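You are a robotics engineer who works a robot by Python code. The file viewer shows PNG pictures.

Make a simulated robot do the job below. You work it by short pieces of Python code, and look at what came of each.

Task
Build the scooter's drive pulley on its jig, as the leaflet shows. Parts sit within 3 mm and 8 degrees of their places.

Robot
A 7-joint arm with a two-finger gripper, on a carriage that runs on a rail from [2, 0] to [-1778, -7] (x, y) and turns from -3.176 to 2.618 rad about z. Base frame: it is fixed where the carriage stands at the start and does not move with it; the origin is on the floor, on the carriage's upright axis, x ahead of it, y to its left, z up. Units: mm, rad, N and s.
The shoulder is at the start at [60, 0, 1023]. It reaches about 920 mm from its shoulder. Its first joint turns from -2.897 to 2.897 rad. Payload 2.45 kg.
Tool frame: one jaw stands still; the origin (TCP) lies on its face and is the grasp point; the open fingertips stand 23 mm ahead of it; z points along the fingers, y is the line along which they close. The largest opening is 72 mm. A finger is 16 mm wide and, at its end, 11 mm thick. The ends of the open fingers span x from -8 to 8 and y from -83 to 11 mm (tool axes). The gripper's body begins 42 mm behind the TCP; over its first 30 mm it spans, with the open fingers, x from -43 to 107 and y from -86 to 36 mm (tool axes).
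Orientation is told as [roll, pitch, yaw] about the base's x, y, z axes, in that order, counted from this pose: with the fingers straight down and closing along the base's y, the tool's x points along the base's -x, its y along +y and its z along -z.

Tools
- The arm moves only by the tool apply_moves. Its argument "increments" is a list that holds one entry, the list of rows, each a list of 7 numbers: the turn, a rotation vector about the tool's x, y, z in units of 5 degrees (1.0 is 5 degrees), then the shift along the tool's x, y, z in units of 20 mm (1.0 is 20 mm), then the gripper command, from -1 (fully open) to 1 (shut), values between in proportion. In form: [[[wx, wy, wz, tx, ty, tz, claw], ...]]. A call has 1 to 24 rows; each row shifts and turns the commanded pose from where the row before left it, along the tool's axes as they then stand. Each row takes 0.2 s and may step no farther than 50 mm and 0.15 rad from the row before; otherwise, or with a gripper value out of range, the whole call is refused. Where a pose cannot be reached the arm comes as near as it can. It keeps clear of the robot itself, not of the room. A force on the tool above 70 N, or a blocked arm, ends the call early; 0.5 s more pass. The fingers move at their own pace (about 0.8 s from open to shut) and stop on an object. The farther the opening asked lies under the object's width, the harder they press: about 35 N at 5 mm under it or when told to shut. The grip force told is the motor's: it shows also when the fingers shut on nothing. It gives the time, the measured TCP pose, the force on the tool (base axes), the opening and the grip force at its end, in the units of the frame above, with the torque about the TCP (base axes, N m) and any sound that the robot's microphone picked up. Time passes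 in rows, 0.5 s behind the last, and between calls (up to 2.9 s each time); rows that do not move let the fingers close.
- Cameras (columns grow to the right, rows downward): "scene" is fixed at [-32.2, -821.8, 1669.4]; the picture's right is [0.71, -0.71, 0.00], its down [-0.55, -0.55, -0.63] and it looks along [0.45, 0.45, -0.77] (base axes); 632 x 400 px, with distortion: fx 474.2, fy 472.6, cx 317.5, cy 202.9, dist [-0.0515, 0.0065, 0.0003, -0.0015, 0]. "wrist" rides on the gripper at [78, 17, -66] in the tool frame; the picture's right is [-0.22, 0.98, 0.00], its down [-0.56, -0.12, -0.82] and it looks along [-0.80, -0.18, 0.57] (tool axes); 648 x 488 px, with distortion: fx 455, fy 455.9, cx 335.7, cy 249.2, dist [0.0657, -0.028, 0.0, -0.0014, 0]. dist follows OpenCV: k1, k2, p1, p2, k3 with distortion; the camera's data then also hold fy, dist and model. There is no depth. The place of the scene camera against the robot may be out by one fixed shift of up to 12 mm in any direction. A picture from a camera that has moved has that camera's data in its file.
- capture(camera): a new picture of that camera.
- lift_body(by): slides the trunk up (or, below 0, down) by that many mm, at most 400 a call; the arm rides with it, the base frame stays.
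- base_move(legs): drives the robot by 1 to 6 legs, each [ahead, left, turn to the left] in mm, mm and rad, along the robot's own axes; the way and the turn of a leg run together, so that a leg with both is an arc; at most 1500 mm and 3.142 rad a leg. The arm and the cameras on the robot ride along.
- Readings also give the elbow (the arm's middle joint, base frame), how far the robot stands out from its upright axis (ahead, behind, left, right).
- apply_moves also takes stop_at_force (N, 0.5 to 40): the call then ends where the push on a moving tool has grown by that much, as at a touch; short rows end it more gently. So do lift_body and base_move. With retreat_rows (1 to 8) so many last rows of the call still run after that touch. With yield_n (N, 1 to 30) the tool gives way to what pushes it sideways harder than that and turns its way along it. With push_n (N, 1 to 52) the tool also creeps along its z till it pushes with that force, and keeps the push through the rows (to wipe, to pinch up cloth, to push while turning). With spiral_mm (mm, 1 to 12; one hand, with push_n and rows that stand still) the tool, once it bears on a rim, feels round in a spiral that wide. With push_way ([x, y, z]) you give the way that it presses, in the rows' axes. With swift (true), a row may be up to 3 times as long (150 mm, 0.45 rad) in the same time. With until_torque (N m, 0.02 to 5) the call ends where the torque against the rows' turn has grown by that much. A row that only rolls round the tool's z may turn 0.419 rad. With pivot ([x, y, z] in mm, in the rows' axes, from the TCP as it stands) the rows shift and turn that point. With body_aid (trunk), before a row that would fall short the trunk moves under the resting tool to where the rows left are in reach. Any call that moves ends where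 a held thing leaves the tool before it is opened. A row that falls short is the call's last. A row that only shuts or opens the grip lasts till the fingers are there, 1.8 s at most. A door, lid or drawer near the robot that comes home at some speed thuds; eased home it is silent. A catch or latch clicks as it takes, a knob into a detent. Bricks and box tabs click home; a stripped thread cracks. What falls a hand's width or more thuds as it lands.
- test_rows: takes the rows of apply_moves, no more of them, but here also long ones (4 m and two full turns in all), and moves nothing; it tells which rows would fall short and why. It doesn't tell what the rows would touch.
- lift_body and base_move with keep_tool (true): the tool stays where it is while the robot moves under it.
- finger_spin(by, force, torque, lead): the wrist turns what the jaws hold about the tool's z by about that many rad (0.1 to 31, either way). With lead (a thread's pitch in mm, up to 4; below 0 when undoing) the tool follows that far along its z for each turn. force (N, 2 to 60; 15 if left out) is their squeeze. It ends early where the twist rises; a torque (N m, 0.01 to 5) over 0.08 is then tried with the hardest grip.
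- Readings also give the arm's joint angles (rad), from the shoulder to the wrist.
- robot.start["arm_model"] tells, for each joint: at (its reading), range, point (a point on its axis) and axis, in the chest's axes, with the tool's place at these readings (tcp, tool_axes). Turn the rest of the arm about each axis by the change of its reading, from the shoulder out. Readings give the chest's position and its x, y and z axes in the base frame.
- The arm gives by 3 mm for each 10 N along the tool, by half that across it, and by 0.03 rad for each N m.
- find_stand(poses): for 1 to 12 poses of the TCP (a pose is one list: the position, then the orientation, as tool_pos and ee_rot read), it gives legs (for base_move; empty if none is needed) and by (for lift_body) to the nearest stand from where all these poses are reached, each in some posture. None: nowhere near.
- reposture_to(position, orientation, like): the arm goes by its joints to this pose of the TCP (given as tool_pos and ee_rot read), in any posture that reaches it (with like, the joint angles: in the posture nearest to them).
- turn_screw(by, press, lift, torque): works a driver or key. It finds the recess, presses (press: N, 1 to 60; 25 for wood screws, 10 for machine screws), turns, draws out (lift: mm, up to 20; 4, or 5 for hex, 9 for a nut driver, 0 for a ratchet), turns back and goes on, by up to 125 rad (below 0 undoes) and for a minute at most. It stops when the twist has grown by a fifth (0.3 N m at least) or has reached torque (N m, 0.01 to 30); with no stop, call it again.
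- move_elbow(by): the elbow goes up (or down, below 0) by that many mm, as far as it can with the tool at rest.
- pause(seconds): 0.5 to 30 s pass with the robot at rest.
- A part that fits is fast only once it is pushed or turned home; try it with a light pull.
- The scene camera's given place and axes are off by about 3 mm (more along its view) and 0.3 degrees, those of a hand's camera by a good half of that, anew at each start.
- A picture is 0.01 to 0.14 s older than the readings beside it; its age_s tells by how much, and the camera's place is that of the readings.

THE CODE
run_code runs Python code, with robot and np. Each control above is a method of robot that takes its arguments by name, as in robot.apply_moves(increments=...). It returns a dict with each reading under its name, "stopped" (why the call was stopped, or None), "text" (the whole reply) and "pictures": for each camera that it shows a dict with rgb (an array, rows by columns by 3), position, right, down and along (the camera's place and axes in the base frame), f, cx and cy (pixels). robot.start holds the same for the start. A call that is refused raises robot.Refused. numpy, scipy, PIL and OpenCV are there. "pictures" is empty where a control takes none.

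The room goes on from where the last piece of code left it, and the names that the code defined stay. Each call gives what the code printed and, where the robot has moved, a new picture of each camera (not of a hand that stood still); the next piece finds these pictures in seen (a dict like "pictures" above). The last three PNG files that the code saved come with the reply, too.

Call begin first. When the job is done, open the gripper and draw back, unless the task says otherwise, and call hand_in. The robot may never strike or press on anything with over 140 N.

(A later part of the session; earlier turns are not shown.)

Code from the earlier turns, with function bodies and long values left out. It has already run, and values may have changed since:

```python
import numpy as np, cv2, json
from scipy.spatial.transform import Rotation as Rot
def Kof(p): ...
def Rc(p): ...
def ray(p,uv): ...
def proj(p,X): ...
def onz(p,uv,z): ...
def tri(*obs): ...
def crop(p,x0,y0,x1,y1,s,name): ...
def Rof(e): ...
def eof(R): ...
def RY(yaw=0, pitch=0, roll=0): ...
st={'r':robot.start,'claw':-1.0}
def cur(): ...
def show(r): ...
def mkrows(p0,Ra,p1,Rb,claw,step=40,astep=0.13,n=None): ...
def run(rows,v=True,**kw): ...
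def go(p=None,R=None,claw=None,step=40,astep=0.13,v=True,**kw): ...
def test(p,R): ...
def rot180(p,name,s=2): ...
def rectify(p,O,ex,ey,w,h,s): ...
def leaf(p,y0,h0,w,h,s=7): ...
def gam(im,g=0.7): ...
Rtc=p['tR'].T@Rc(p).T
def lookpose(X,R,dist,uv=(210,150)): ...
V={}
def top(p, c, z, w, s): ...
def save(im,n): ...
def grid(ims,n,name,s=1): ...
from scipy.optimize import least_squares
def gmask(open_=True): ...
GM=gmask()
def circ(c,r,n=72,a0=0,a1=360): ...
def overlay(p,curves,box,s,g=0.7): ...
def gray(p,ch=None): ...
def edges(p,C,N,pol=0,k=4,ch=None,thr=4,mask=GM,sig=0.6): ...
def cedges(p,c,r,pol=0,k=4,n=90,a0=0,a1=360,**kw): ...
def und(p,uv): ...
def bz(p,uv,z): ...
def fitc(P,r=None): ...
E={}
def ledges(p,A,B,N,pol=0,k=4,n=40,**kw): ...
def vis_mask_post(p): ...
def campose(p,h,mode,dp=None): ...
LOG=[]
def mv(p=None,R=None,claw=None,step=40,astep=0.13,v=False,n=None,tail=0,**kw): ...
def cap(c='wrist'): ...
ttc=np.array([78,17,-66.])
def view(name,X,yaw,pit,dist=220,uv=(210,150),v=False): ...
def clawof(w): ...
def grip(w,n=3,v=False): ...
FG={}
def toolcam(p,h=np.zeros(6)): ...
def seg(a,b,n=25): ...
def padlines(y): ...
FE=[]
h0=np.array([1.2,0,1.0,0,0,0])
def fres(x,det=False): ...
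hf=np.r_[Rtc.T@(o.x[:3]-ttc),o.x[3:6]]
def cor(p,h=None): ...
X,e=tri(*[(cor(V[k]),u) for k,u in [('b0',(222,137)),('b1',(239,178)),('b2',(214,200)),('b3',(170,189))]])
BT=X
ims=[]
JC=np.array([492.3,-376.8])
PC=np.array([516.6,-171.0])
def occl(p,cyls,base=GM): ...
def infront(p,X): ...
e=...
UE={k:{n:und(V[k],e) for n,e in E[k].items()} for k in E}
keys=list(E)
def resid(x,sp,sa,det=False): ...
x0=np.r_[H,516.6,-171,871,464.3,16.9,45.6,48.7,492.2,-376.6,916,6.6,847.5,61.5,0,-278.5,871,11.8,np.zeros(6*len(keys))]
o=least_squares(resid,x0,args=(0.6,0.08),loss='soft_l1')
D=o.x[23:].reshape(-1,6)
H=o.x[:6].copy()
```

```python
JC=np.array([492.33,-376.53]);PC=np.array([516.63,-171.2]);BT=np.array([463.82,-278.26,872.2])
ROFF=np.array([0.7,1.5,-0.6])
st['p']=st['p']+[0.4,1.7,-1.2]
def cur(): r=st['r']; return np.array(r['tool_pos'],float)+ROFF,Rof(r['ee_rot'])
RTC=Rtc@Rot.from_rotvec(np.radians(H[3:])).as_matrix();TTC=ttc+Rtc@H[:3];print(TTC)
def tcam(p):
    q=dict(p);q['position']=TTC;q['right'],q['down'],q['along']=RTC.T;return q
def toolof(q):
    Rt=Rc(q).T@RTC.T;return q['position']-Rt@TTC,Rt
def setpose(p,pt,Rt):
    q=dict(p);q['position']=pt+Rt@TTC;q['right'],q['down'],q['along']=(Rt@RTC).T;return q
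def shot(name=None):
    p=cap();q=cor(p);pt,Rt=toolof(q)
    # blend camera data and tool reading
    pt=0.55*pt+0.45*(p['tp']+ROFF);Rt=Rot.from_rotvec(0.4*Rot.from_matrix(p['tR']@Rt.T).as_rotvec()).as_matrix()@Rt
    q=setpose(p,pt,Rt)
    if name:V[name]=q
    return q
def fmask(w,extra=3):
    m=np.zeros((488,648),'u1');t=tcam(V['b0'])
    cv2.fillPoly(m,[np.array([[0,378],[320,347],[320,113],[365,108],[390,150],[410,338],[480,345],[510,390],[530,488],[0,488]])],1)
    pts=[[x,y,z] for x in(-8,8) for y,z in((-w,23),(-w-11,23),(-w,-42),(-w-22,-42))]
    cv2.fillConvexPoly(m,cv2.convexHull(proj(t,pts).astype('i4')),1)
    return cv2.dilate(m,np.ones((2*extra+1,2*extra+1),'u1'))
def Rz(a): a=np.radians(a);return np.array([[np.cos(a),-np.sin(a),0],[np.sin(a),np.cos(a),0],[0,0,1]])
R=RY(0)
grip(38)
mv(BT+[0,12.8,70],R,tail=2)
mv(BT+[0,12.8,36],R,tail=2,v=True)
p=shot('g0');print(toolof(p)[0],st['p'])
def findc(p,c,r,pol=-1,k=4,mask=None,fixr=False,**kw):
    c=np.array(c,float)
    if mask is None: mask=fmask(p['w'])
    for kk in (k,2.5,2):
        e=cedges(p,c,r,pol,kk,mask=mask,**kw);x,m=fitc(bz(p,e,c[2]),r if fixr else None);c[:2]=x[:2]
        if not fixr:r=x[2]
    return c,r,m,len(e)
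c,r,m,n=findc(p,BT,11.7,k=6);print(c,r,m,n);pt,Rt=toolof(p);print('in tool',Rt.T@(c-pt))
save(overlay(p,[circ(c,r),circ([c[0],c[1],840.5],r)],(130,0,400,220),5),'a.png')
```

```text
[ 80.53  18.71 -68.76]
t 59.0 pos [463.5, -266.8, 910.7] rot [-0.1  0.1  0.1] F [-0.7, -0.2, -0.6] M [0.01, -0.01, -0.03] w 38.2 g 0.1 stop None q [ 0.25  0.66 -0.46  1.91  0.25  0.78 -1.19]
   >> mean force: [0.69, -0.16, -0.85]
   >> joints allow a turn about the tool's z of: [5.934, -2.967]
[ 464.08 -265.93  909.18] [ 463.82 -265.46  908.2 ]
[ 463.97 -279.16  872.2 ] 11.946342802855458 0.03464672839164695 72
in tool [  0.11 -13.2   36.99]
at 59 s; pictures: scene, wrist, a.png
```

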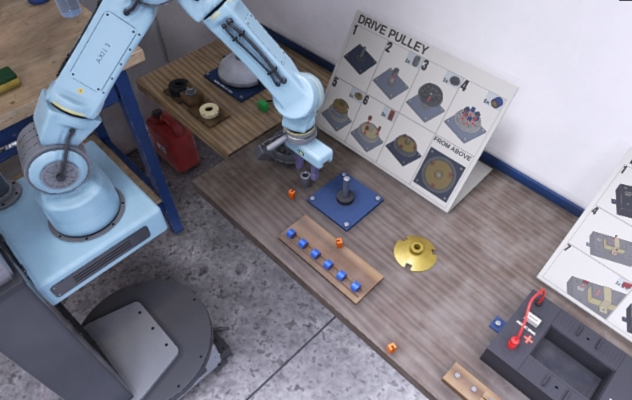

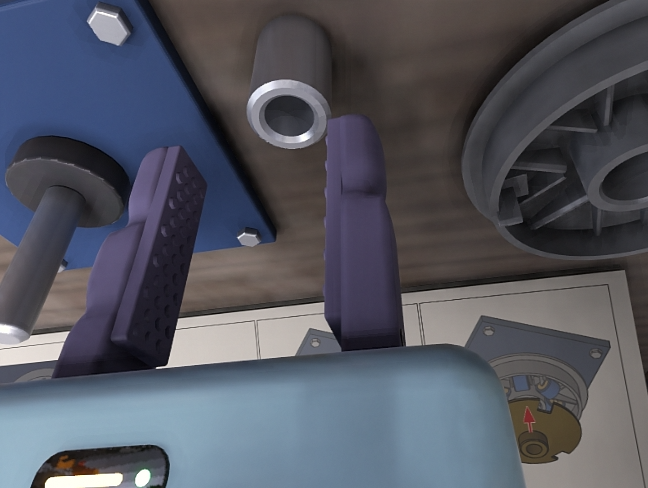

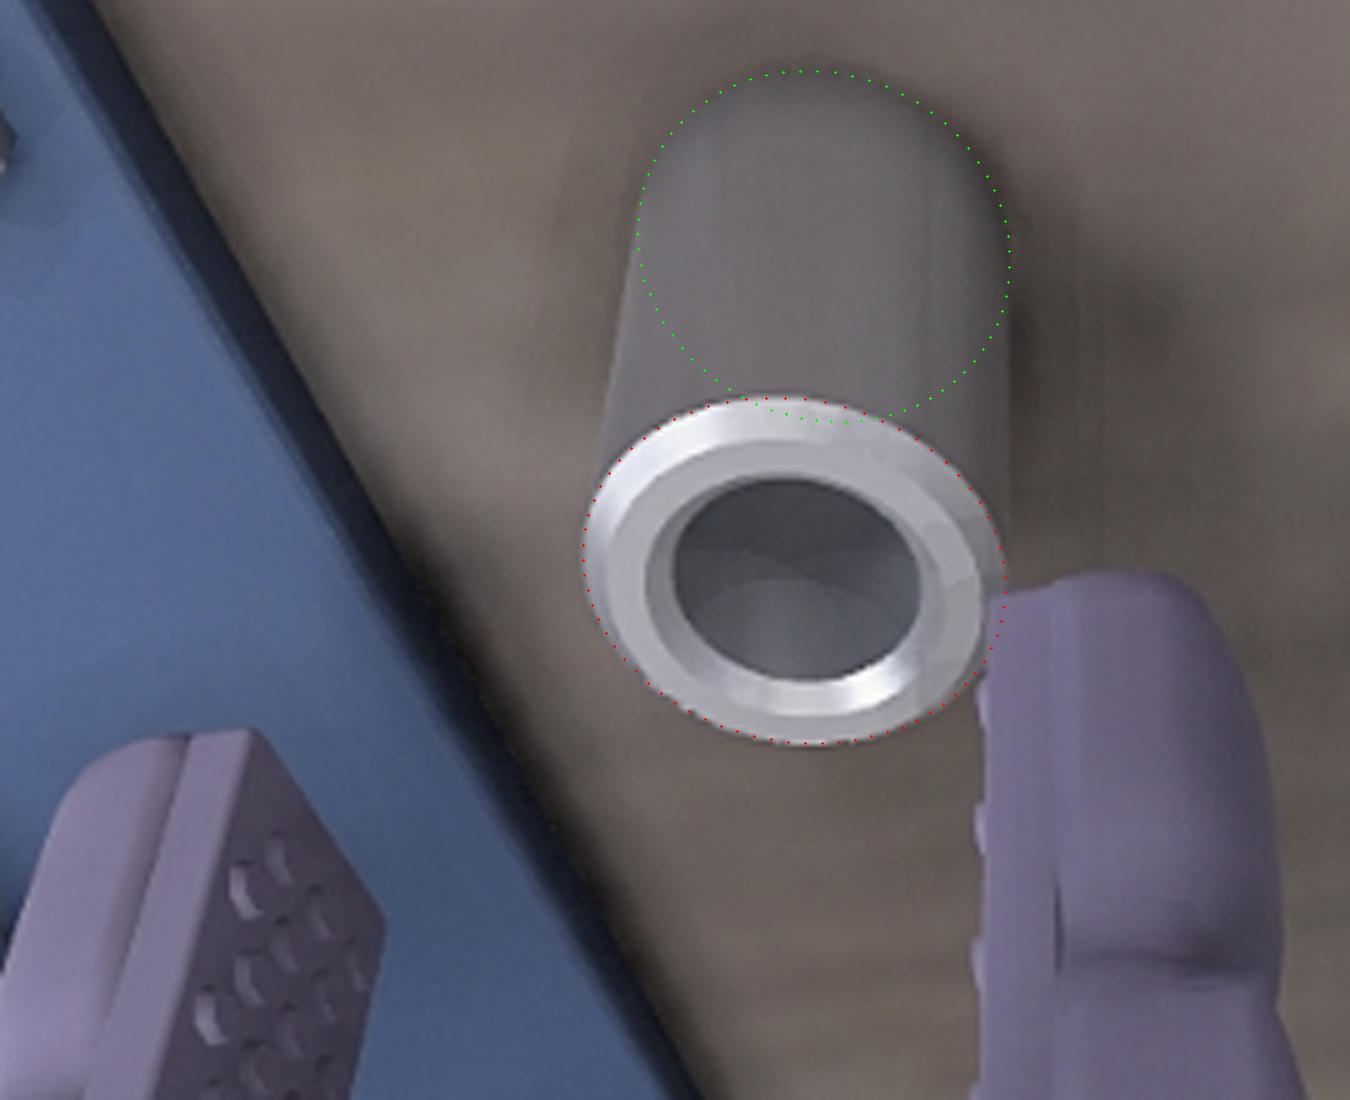

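```python
def rel(d,**kw): return mv(st['p']+np.array(d,float),**kw)
r=rel([0,-0.3,-34],step=10,stop_at_force=6,v=True)
p=shot('g1');save(p['rgb'],'a.png')
if not r['stopped']:
    grip(28,n=2);r=grip(19,n=4,v=True)
    rel([0,0,8],step=4);rel([0,0,40],step=20,tail=3,v=True)
```

```text
t 60.8 pos [463.5, -265.8, 875.1] rot [-0.1  0.1 -0.1] F [-0.5, 0.9, -0.5] M [0.02, 0.0, 0.02] w 38.2 g 0.0 stop None q [ 0.27  0.72 -0.44  1.92  0.33  0.7  -1.22]
   >> joints allow a turn about the tool's z of: [5.934, -2.967]
t 63.0 pos [463.5, -266.0, 875.1] rot [-0.1  0.1 -0.1] F [0.3, -1.0, -0.3] M [-0.02, 0.0, -0.04] w 22.5 g 29.5 stop None q [ 0.27  0.72 -0.44  1.92  0.33  0.7  -1.21]
   >> mean force: [-0.13, -0.31, 0.03]
   >> joints allow a turn about the tool's z of: [5.934, -2.967]
t 65.0 pos [462.6, -266.4, 923.2] rot [-0.1 -0.1 -0.1] F [0.4, 0.0, -1.2] M [-0.01, -0.01, -0.02] w 22.7 g 21.4 stop None q [ 0.23  0.64 -0.48  1.9   0.23  0.82 -1.19]
   >> mean force: [-0.16, 0.0, -0.55]
   >> joints allow a turn about the tool's z of: [5.934, -2.793]
at 65 s; pictures: scene, wrist, a.png
```

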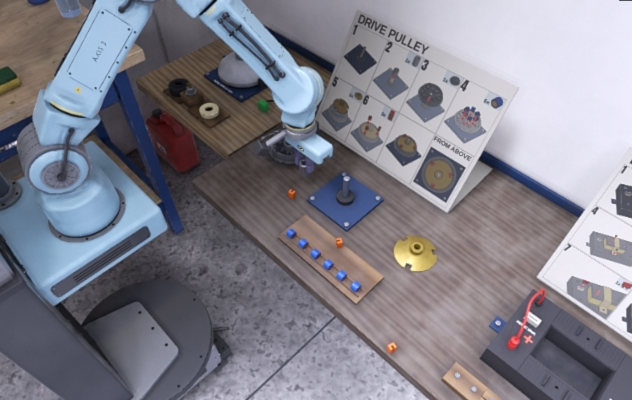

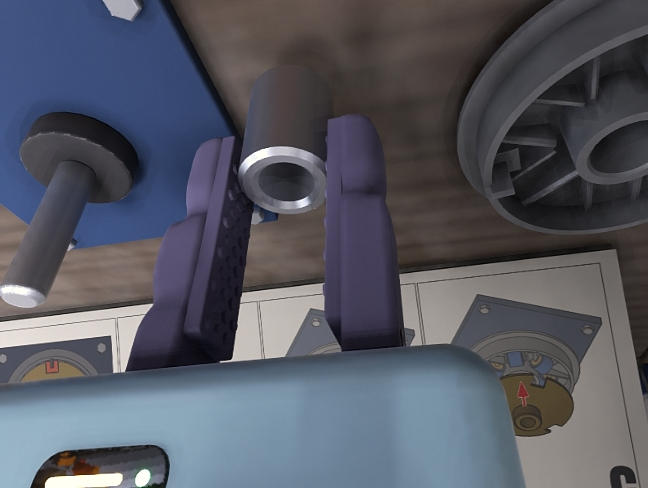

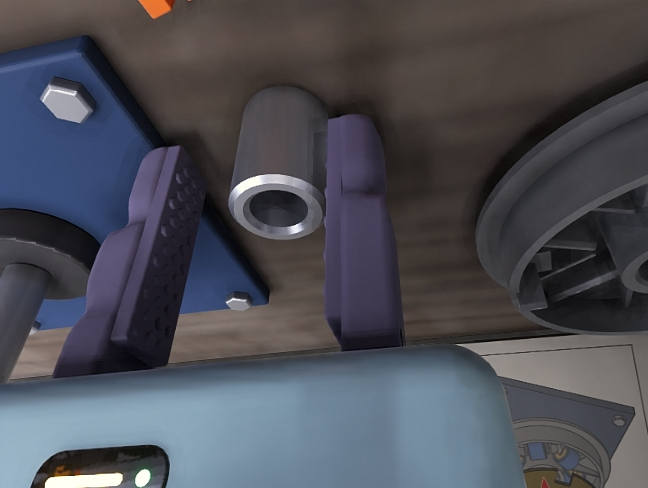

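```python
p0=shot('g2');r=grip(10,n=4,v=True);p=shot('g3')
def fit3(p,c,r,pol=-1,k=6,mask=None,**kw):
    # circle with axis along z of the frame of p; free height from known radius
    c=np.array(c,float)
    if mask is None: mask=fmask(p['w'],1)
    for kk in (k,3,2):
        e=cedges(p,c,r,pol,kk,mask=mask,**kw)
        f=lambda x:np.hypot(*(bz(p,e,x[2])[:,:2]-x[:2]).T)-r
        o=least_squares(f,c,loss='soft_l1',f_scale=0.1);c=o.x
    return c,np.median(abs(o.fun)),len(e)
for k,u in [('g1',(278,206)),('g2',(283,180)),('g3',(283,180))]:
    t=tcam(V[k]);print(k,fit3(t,onz(t,u,3 if k=='g1' else 8),11.95))
t=tcam(p);c=fit3(t,onz(t,(283,180),8),11.95)[0]
save(overlay(t,[circ(c,11.95),circ(c+[0,0,31],11.95)],(170,30,400,250),5),'a.png')
```

```text
t 66.0 pos [462.6, -266.4, 922.9] rot [-0.1 -0.1 -0.1] F [0.1, -0.1, -0.4] M [0.01, -0.02, 0.01] w 22.3 g 34.4 stop None q [ 0.23  0.64 -0.48  1.9   0.23  0.82 -1.19]
   >> mean force: [0.13, -0.05, -0.92]
   >> joints allow a turn about the tool's z of: [5.934, -2.793]
g1 (array([  1.37, -13.14,   1.62]), np.float64(0.07235008299154444), 71)
g2 (array([  2.05, -11.7 ,   9.35]), np.float64(0.05351652127438733), 41)
g3 (array([  2.06, -11.65,   9.35]), np.float64(0.06121189872946431), 39)
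at 66 s; pictures: scene, wrist, a.png
```

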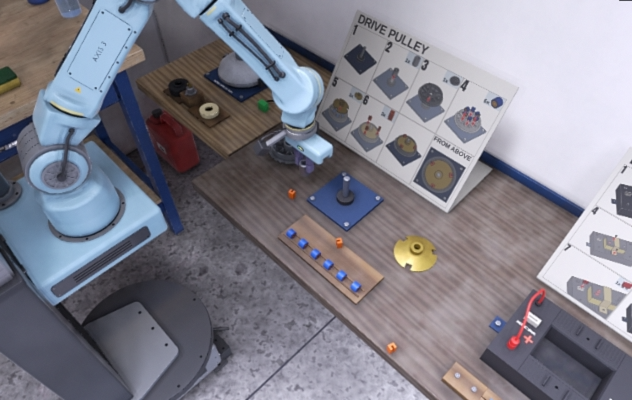

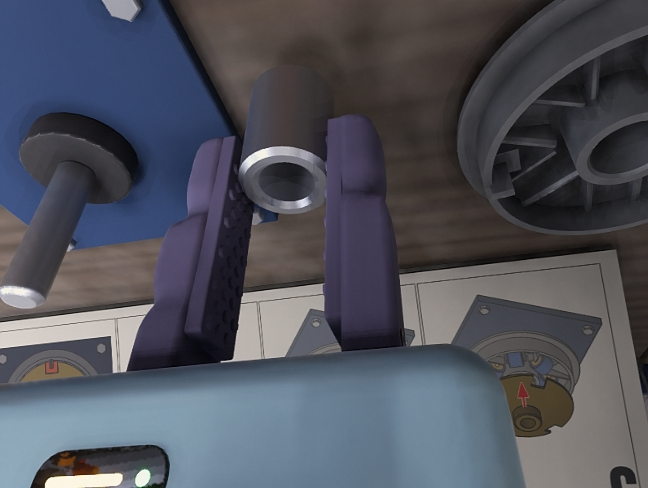

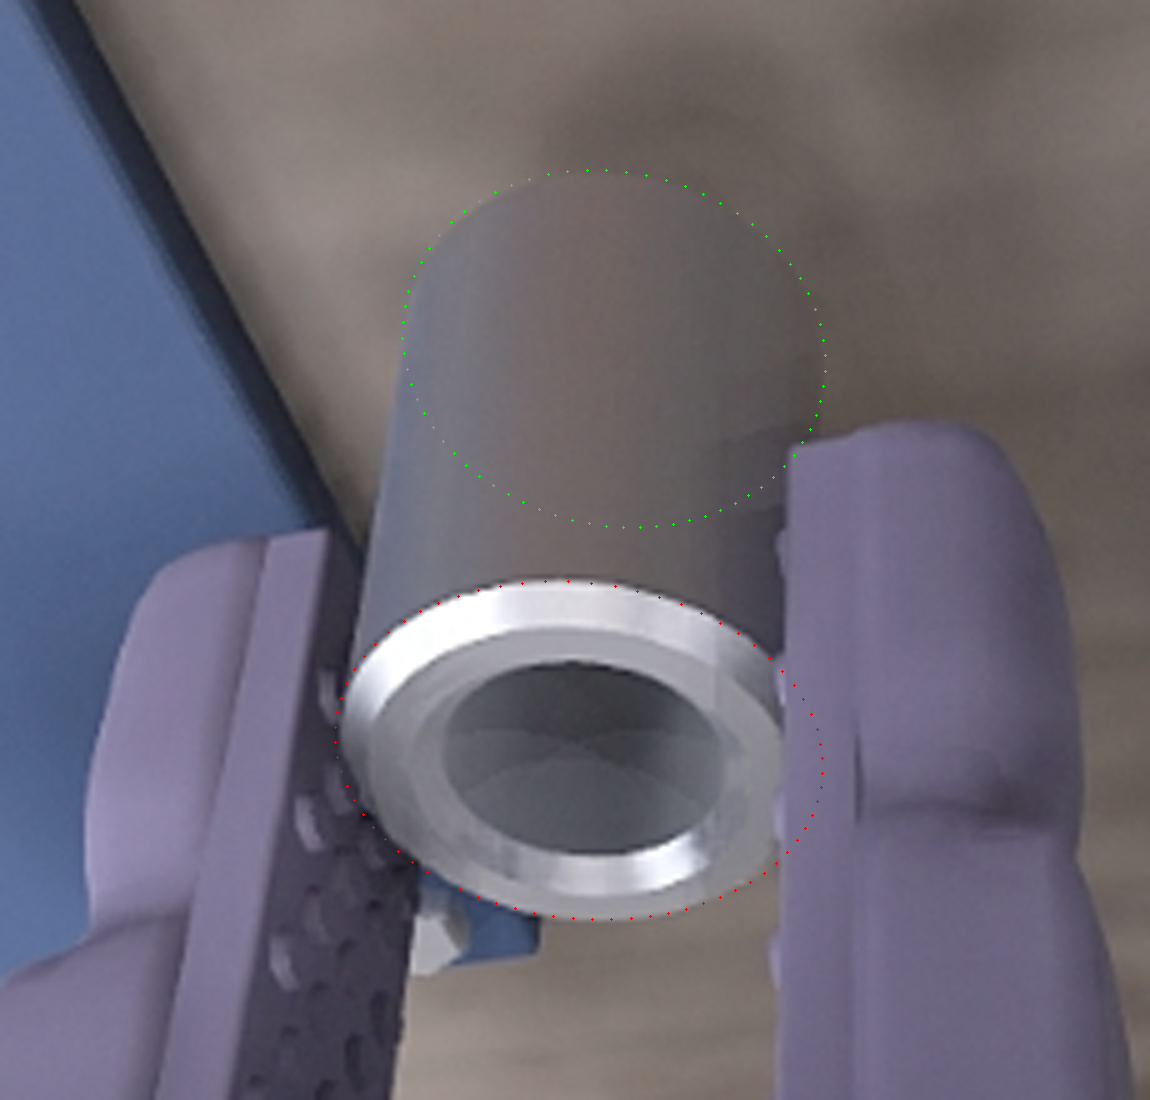

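```python
JANG=0.32
def jig_lms(post=True):
    L=[]
    for a in (0,90,180,270):
        N=Rz(a+JANG)[:,0];T=Rz(a+JANG)[:,1];mid=np.array([*JC,847.91])+N*61.44
        L.append(dict(t='l',A=mid-T*55,B=mid+T*55,N=N,pol=1,ch=[1,0,-1],thr=6,sg=0.3,hid=True))
    if post:L.append(dict(t='c',c=np.array([*JC,916.15]),r=6.56,pol=-1,sg=0.5))
    return L
def loc(p,L,mask,ks=(7,3,2),sp=0.7,sa=0.1,v=True):
    pt0,R0_=toolof(p);x=np.zeros(6)
    def pose(x): return setpose(p,pt0+x[:3],Rot.from_rotvec(np.radians(x[3:])).as_matrix()@R0_)
    for k in ks:
        q=pose(x);obs=[]
        for l in L:
            if l['t']=='l':
                if l.get('hid') and (q['position']-(l['A']+l['B'])/2)@l['N']>-3: continue
                if not(infront(q,l['A']) or infront(q,l['B']) or infront(q,(l['A']+l['B'])/2)):continue
                e=ledges(q,l['A'],l['B'],l['N'],l['pol'],k,n=l.get('n',40),ch=l.get('ch'),mask=mask,thr=l.get('thr',4))
            else: e=cedges(q,l['c'],l['r'],l['pol'],k,n=l.get('n',90),ch=l.get('ch'),mask=mask,thr=l.get('thr',4))
            if len(e)>=4:obs.append((l,und(q,e)))
        def f(x,det=False):
            q=pose(x);o=q['position'];out=[]
            for l,u in obs:
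                d=u@Rc(q);z=(l['A'] if l['t']=='l' else l['c'])[2];P=o+d*((z-o[2])/d[:,2])[:,None]
                r=(P-l['A'])@l['N'] if l['t']=='l' else np.hypot(*(P-l['c'])[:,:2].T)-l['r']
                out.append(r/l['sg'])
                if det: print('  ',l['t'],len(r),np.median(r).round(2),np.median(abs(r)).round(2),end=';')
            return np.concatenate(out+[x[:3]/sp,x[3:]/sa])
        x=least_squares(f,x,loss='cauchy').x
    if v: f(x,True);print('\n   corr',x)
    return pose(x)
def heldmask(p,cyls):
    return occl(tcam(p),cyls,fmask(p['w']))
hb=np.array([1.0,-11.7,42.])
R=RY(0)
tgt=np.array([*JC,945])-R@hb
mv([st['p'][0],st['p'][1],tgt[2]]);mv(tgt,tail=2)
p=shot('h0');m=heldmask(p,[(hb,13,8,43)]);q=loc(p,jig_lms(),occl(p,[(JC,9,850,908)],m));pt,Rt=toolof(q);print('bush bottom',pt+Rt@hb,JC)
save(overlay(q,[circ([*JC,916.15],6.56),circ([*JC,858],20.5),circ(pt+Rt@hb,11.95)],(100,0,500,260),4),'a.png')
```

```text
l 24 -0.0 0.08;   l 6 0.02 0.15;   l 16 -0.01 0.05;   c 42 0.06 0.06;
   corr [-0.3   0.66 -0.37  0.03 -0.18 -0.04]
bush bottom [ 493.95 -375.4   947.27] [ 492.33 -376.53]
at 68 s; pictures: scene, wrist, a.png
```

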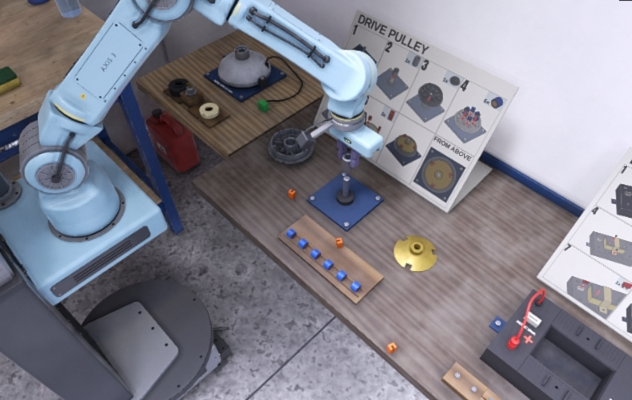

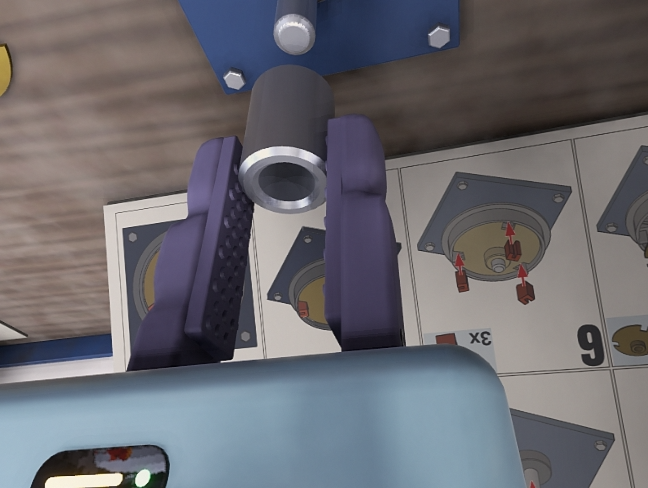

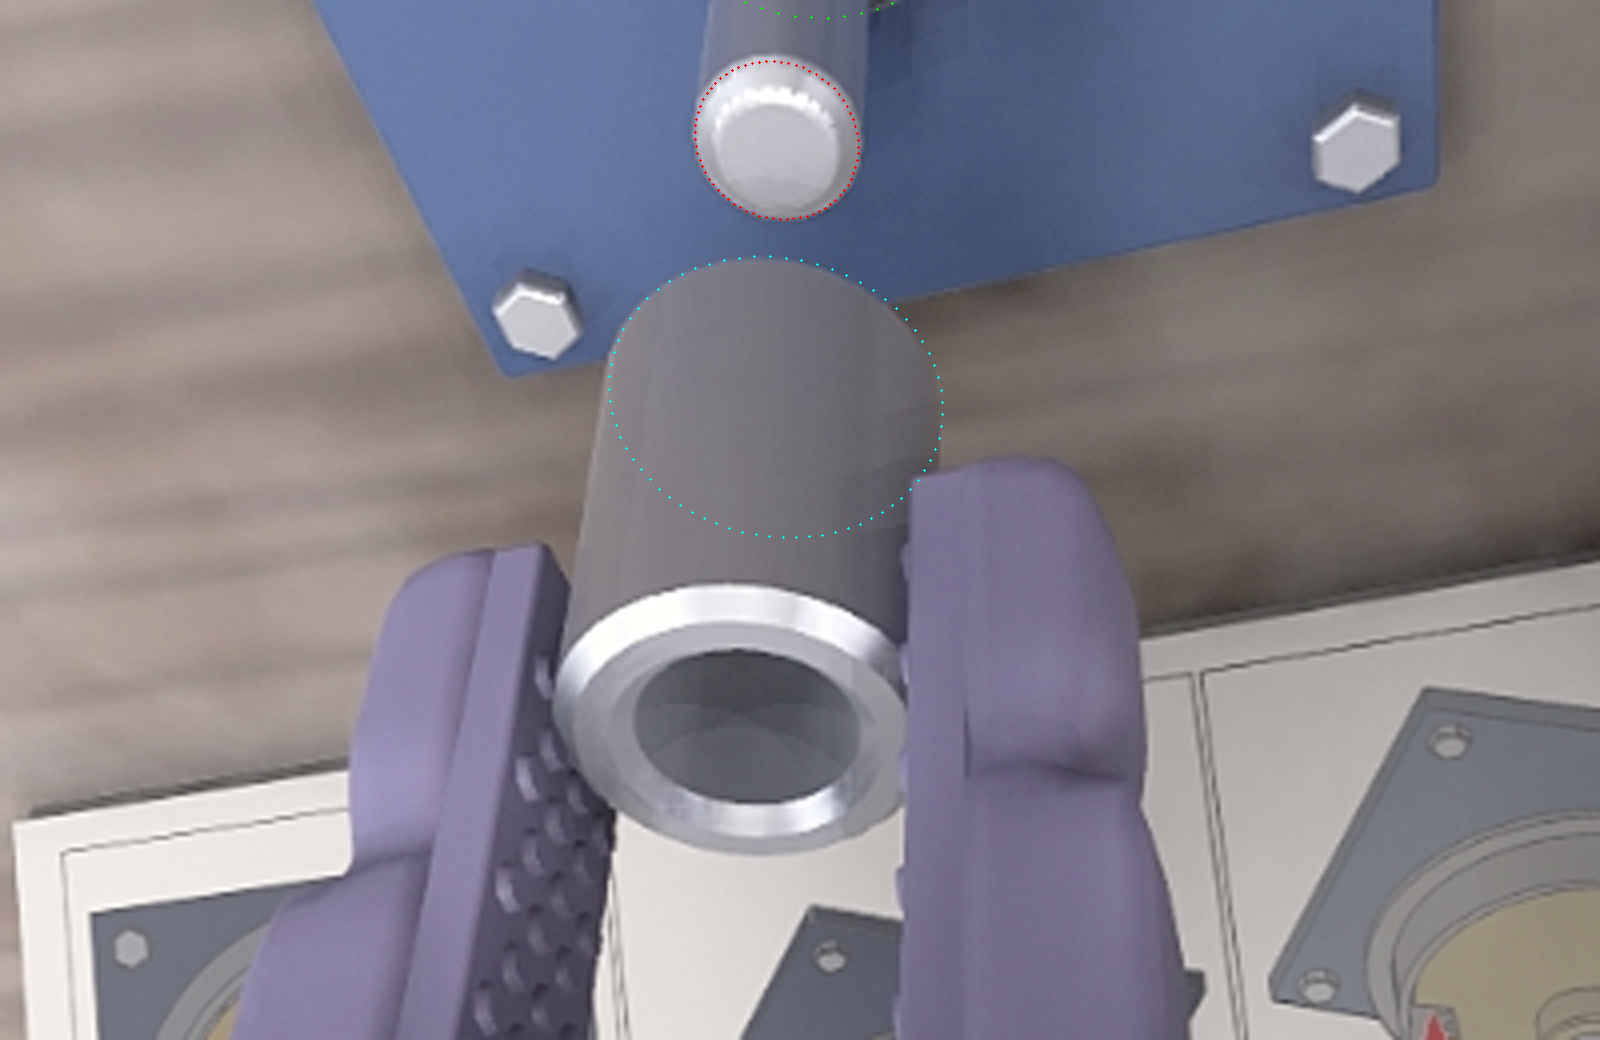

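```python
rel(np.array([*JC,924])-(pt+Rt@hb),step=10,tail=3,v=True)
p=shot('h1');m=heldmask(p,[(hb,13,8,43)]);q=loc(p,jig_lms(False),occl(p,[(JC,9,850,918)],m));pt,Rt=toolof(q);print('bush bottom',pt+Rt@hb,JC,'raw',toolof(p)[0]+toolof(p)[1]@hb,'cmd',st['p']+st['R']@hb)
save(overlay(q,[circ([*JC,916.15],6.56),circ([*JC,858],20.5),circ(pt+Rt@hb,11.95),circ([*JC,900],6.9)],(100,0,500,260),4),'a.png')
```

```text
t 69.5 pos [491.5, -365.4, 965.6] rot [-0.1 -0.1 -0.1] F [0.5, -0.8, -1.4] M [0.02, 0.01, -0.01] w 22.3 g 34.5 stop None q [ 0.4   0.73 -0.5   1.54  0.09  1.13 -1.32]
   >> mean force: [0.08, 0.15, -0.71]
   >> joints allow a turn about the tool's z of: [5.76, -2.443]
   l 22 0.0 0.09;   l 11 -0.0 0.05;   l 21 0.02 0.05;
   corr [ 1.17 -0.32 -0.15 -0.   -0.    0.  ]
bush bottom [ 491.43 -376.23  923.26] [ 492.33 -376.53] raw [ 490.25 -375.9   923.4 ] cmd [ 490.71 -377.66  921.73]
at 70 s; pictures: scene, wrist, a.png
```

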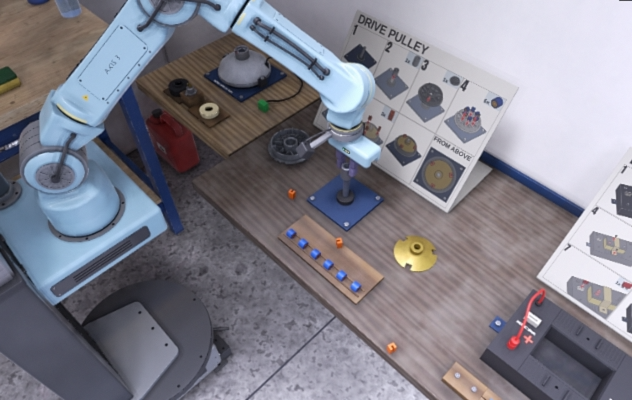

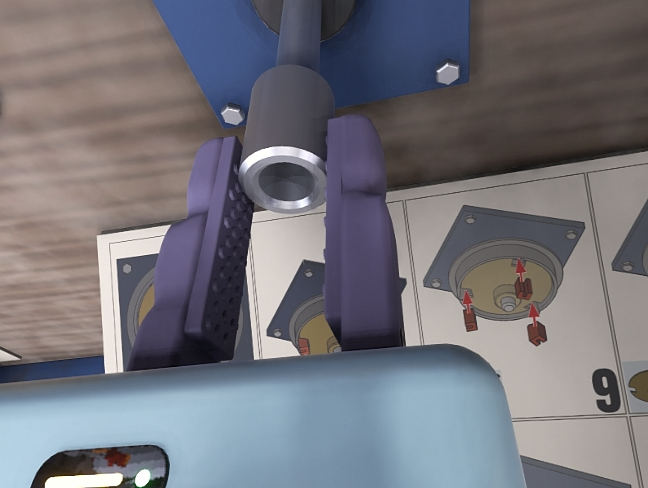

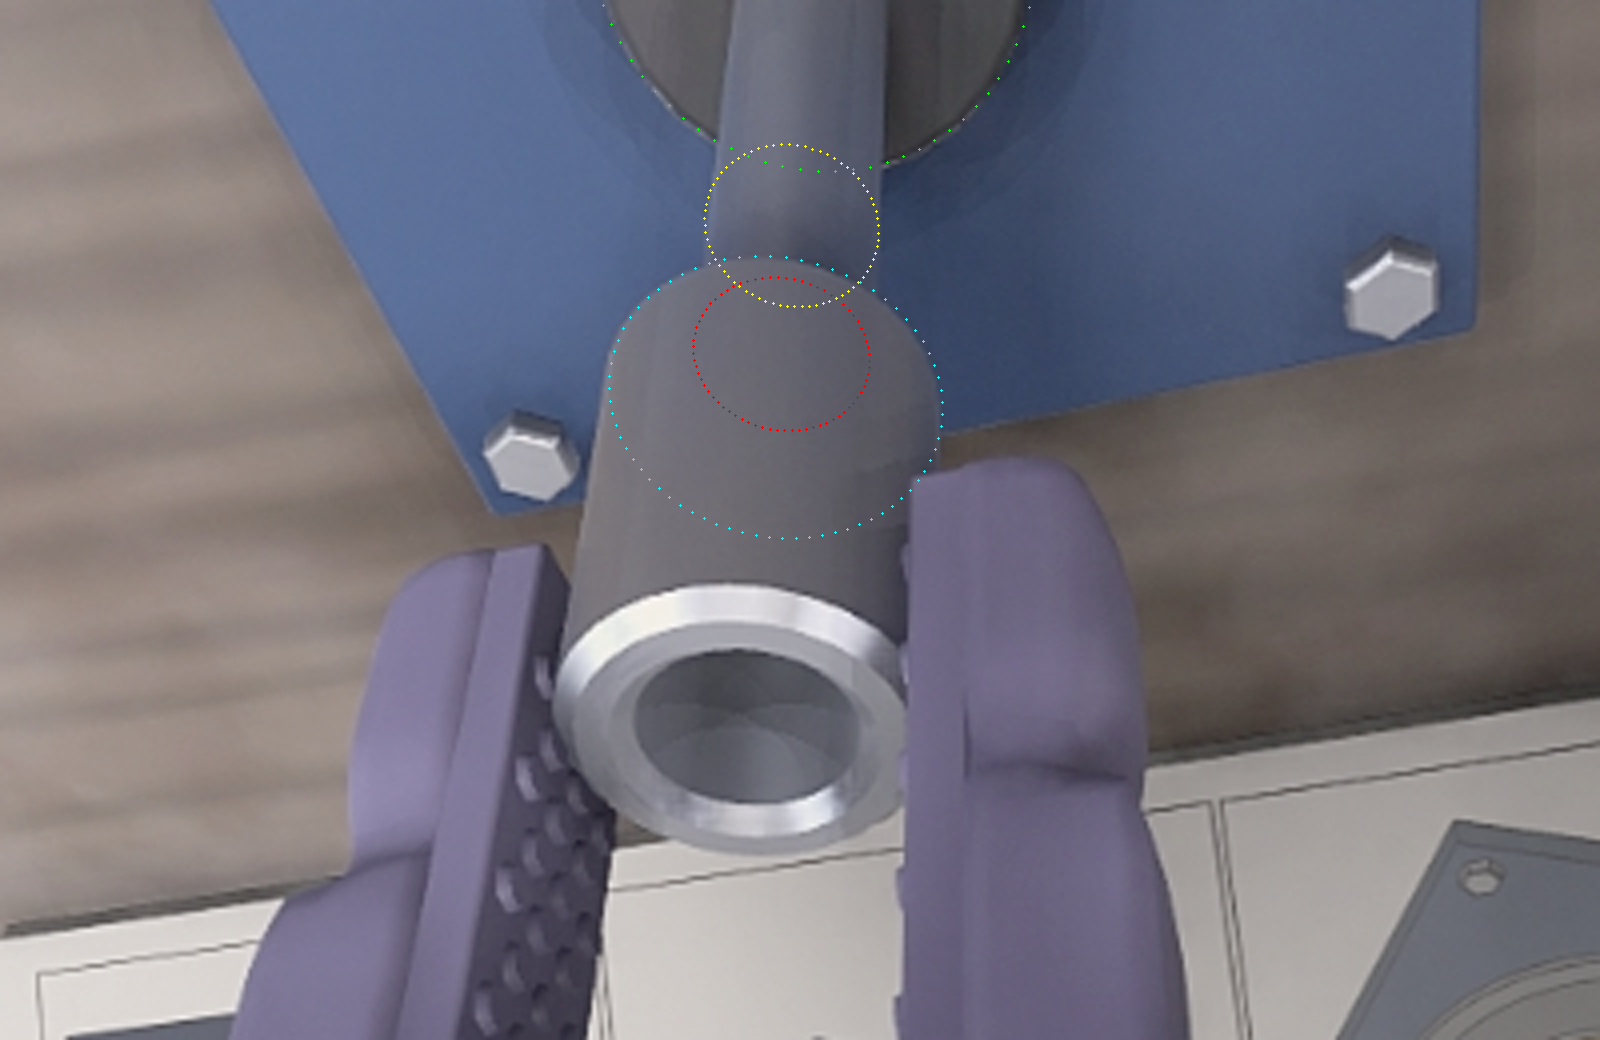

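```python
rel([0.7,-0.3,-2],tail=1)
r=rel([0,0,-14],step=2,stop_at_force=6,tail=3,v=True)
if not r['stopped']:
    r=rel([0,0,-20],step=4,stop_at_force=6,tail=3,v=True)
p=shot('h2');print(toolof(p)[0]+toolof(p)[1]@hb)
```

```text
t 72.2 pos [492.5, -366.2, 948.3] rot [ 0.1 -0.3  0.1] F [4.3, 0.2, -0.2] M [0.02, -0.13, 0.05] w 22.3 g 34.3 stop None q [ 0.4   0.75 -0.48  1.56  0.12  1.09 -1.32]
   >> mean force: [3.87, 0.25, 0.09]
   >> joints allow a turn about the tool's z of: [5.76, -2.443]
t 74.0 pos [491.6, -366.9, 929.8] rot [-0.1 -0.2  0.1] F [3.8, -0.7, 1.2] M [0.0, -0.09, 0.01] w 22.3 g 34.8 stop None q [ 0.4   0.78 -0.49  1.57  0.17  1.05 -1.33]
   >> mean force: [3.95, 0.15, 0.31]
   >> joints allow a turn about the tool's z of: [5.76, -2.443]
[ 492.01 -376.61  886.97]
at 74 s; pictures: scene, wrist
```

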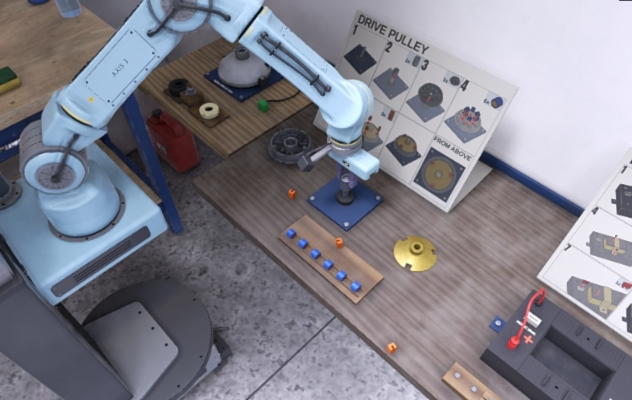

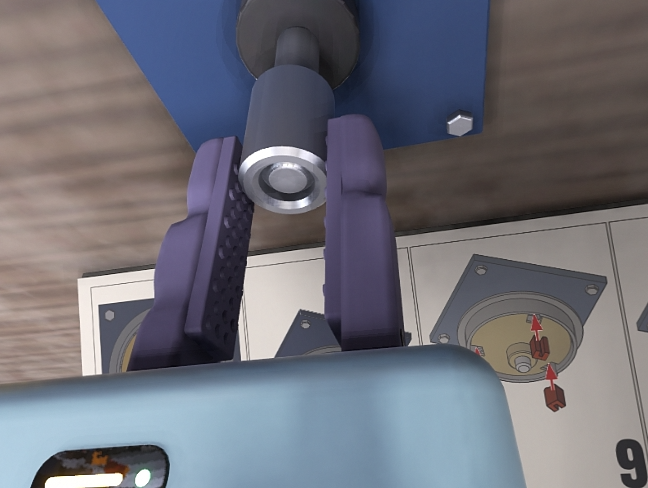

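```python
r=rel([0.9,0,-22],step=4,stop_at_force=6,tail=3,v=True)
if not r['stopped']:
    r=rel([0,0,-12],step=1.5,stop_at_force=4,tail=3,v=True)
p=shot('h3');print(toolof(p)[0]+toolof(p)[1]@hb)
```

```text
t 76.0 pos [492.5, -366.9, 905.0] rot [ 0.1 -0.1 -0.1] F [-0.3, 0.2, -0.5] M [0.02, -0.03, -0.02] w 22.3 g 34.3 stop None q [ 0.41  0.82 -0.48  1.58  0.2   1.   -1.32]
   >> mean force: [0.27, -0.09, -0.73]
   >> joints allow a turn about the tool's z of: [5.76, -2.443]
t 77.5 pos [492.0, -366.3, 902.6] rot [ 0.1 -0.1 -0.1] F [0.7, 1.1, 0.4] M [0.04, -0.02, -0.01] w 22.3 g 34.0 stop stopped in row 5: the force on the tool changed by as much as was asked; the commanded pose now lies on the row's line, as far along as the tool got q [ 0.41  0.82 -0.47  1.58  0.2   0.99 -1.32]
   >> joints allow a turn about the tool's z of: [5.76, -2.443]
   >> stopped in row 5: the force on the tool changed by as much as was asked; the commanded pose now lies on the row's line, as far along as the tool got
[ 491.96 -376.94  860.23]
at 77 s; pictures: scene, wrist
```

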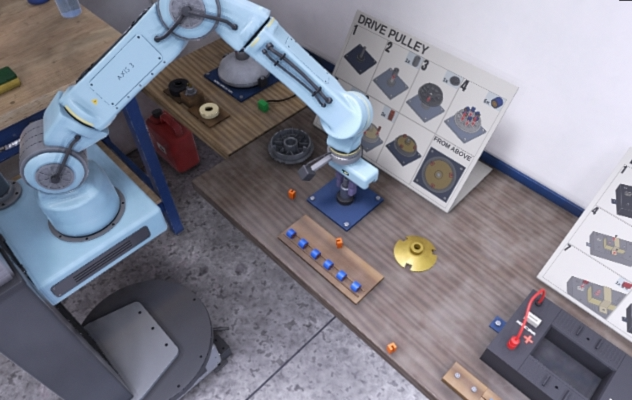

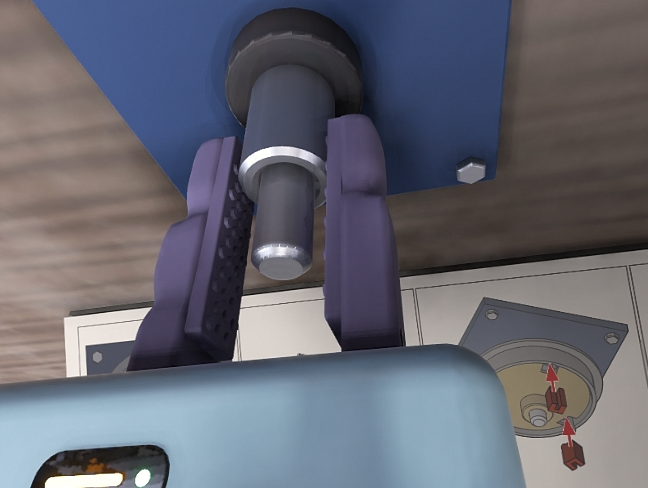

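```python
def mv(p=None,R=None,claw=None,step=40,astep=0.13,v=False,n=None,tail=0,**kw):
    if claw is not None: st['claw']=claw
    p0=st['p'].copy();p1=p0.copy() if p is None else np.array(p,float);R1=st['R'] if R is None else R
    off=cur()[0]-p0
    rows=mkrows(p0,st['R'],p1,R1,st['claw'],step,astep,n)+[[0,0,0,0,0,0,st['claw']]]*tail
    r=run(rows,v=v,**kw);pm,Rm=cur()
    if any(k in kw for k in ('push_n','yield_n','spiral_mm')): st['p'],st['R']=pm,Rm
    elif r['stopped']:
        if "on the row's line" in r['stopped'] and np.allclose(R1,st['R']):
            d=(p1-p0)/np.linalg.norm(p1-p0);st['p']=p0+d*((pm-p0)@d)
        else: st['p'],st['R']=pm,Rm
    else:
        st['p'],st['R']=p1,R1
        st['dp']=pm-p1;st['dr']=np.degrees(Rot.from_matrix(Rm@R1.T).as_rotvec());LOG.append(np.r_[p1,st['dp'],st['dr']])
        if np.linalg.norm(st['dp'])>4.5 or np.linalg.norm(st['dr'])>1.2: print('!! off',st['dp'],st['dr']);show(r)
    return r
def show(r):
    print('t',r.get('clock'),'pos',np.array(r['tool_pos'])+ROFF,'rot',np.round(np.degrees(r['ee_rot']),1),'F',r.get('mean force',r['wrist_force']),'M',r['moment'],'w',r['gripper_width'],'g',r['grasp_force'],'stop',(r['stopped'] or '')[:60],'q',np.round(r['joint angles'],2))
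    known=('clock','tool_pos','ee_rot','wrist_force','moment','gripper_width','grasp_force','joint angles','elbow','trunk travel','robot x','stands out','chest','mean force','joints allow')
    for l in r['text'].split('\n'):
        if l.strip() and not l.startswith(known) and 'changed by as much' not in l: print('   >>',l)
grip(36,n=3,v=True);rel([0,2,0]);rel([0,0,75],step=20,tail=2,v=True)
Q={}
for i,k in enumerate(keys):
    q=dict(V[k]);o_,Rw=campose(V[k],H,0,D[i]);q['position']=o_;q['right'],q['down'],q['along']=Rw.T;Q[k]=q
def polar(c,ang,r,t,z): return np.array([c[0],c[1],0])+Rz(ang)@np.array([r,t,z],float)
for n,k in zip('abc',['p0','p1b','p3']):
    u=proj(Q[k],[*PC,865])[0].astype(int);x0,y0=max(0,u[0]-130),max(0,u[1]-125)
    save(cv2.resize(gam(Q[k]['rgb'],0.6)[y0:y0+250,x0:x0+260],None,fx=5,fy=5,interpolation=cv2.INTER_CUBIC),n+'.png');print(k,x0,y0)
```

```text
t 78.4 pos [ 492.3 -364.6  902. ] rot [ 0.1 -0.1 -0.1] F [1.06, 2.12, 0.0] M [0.02, -0.02, 0.04] w 35.6 g 0.1 stop  q [ 0.41  0.82 -0.47  1.58  0.2   0.99 -1.33]
t 80.3 pos [ 491.6 -364.4  977.8] rot [ 0.1 -0.1 -0.1] F [0.09, 0.22, 0.52] M [-0.01, 0.0, -0.01] w 35.6 g 0.0 stop  q [ 0.39  0.72 -0.5   1.53  0.07  1.16 -1.32]
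p0 61 13
p1b 59 9
p3 76 7
at 80 s; pictures: scene, wrist, a.png, b.png, c.png
```

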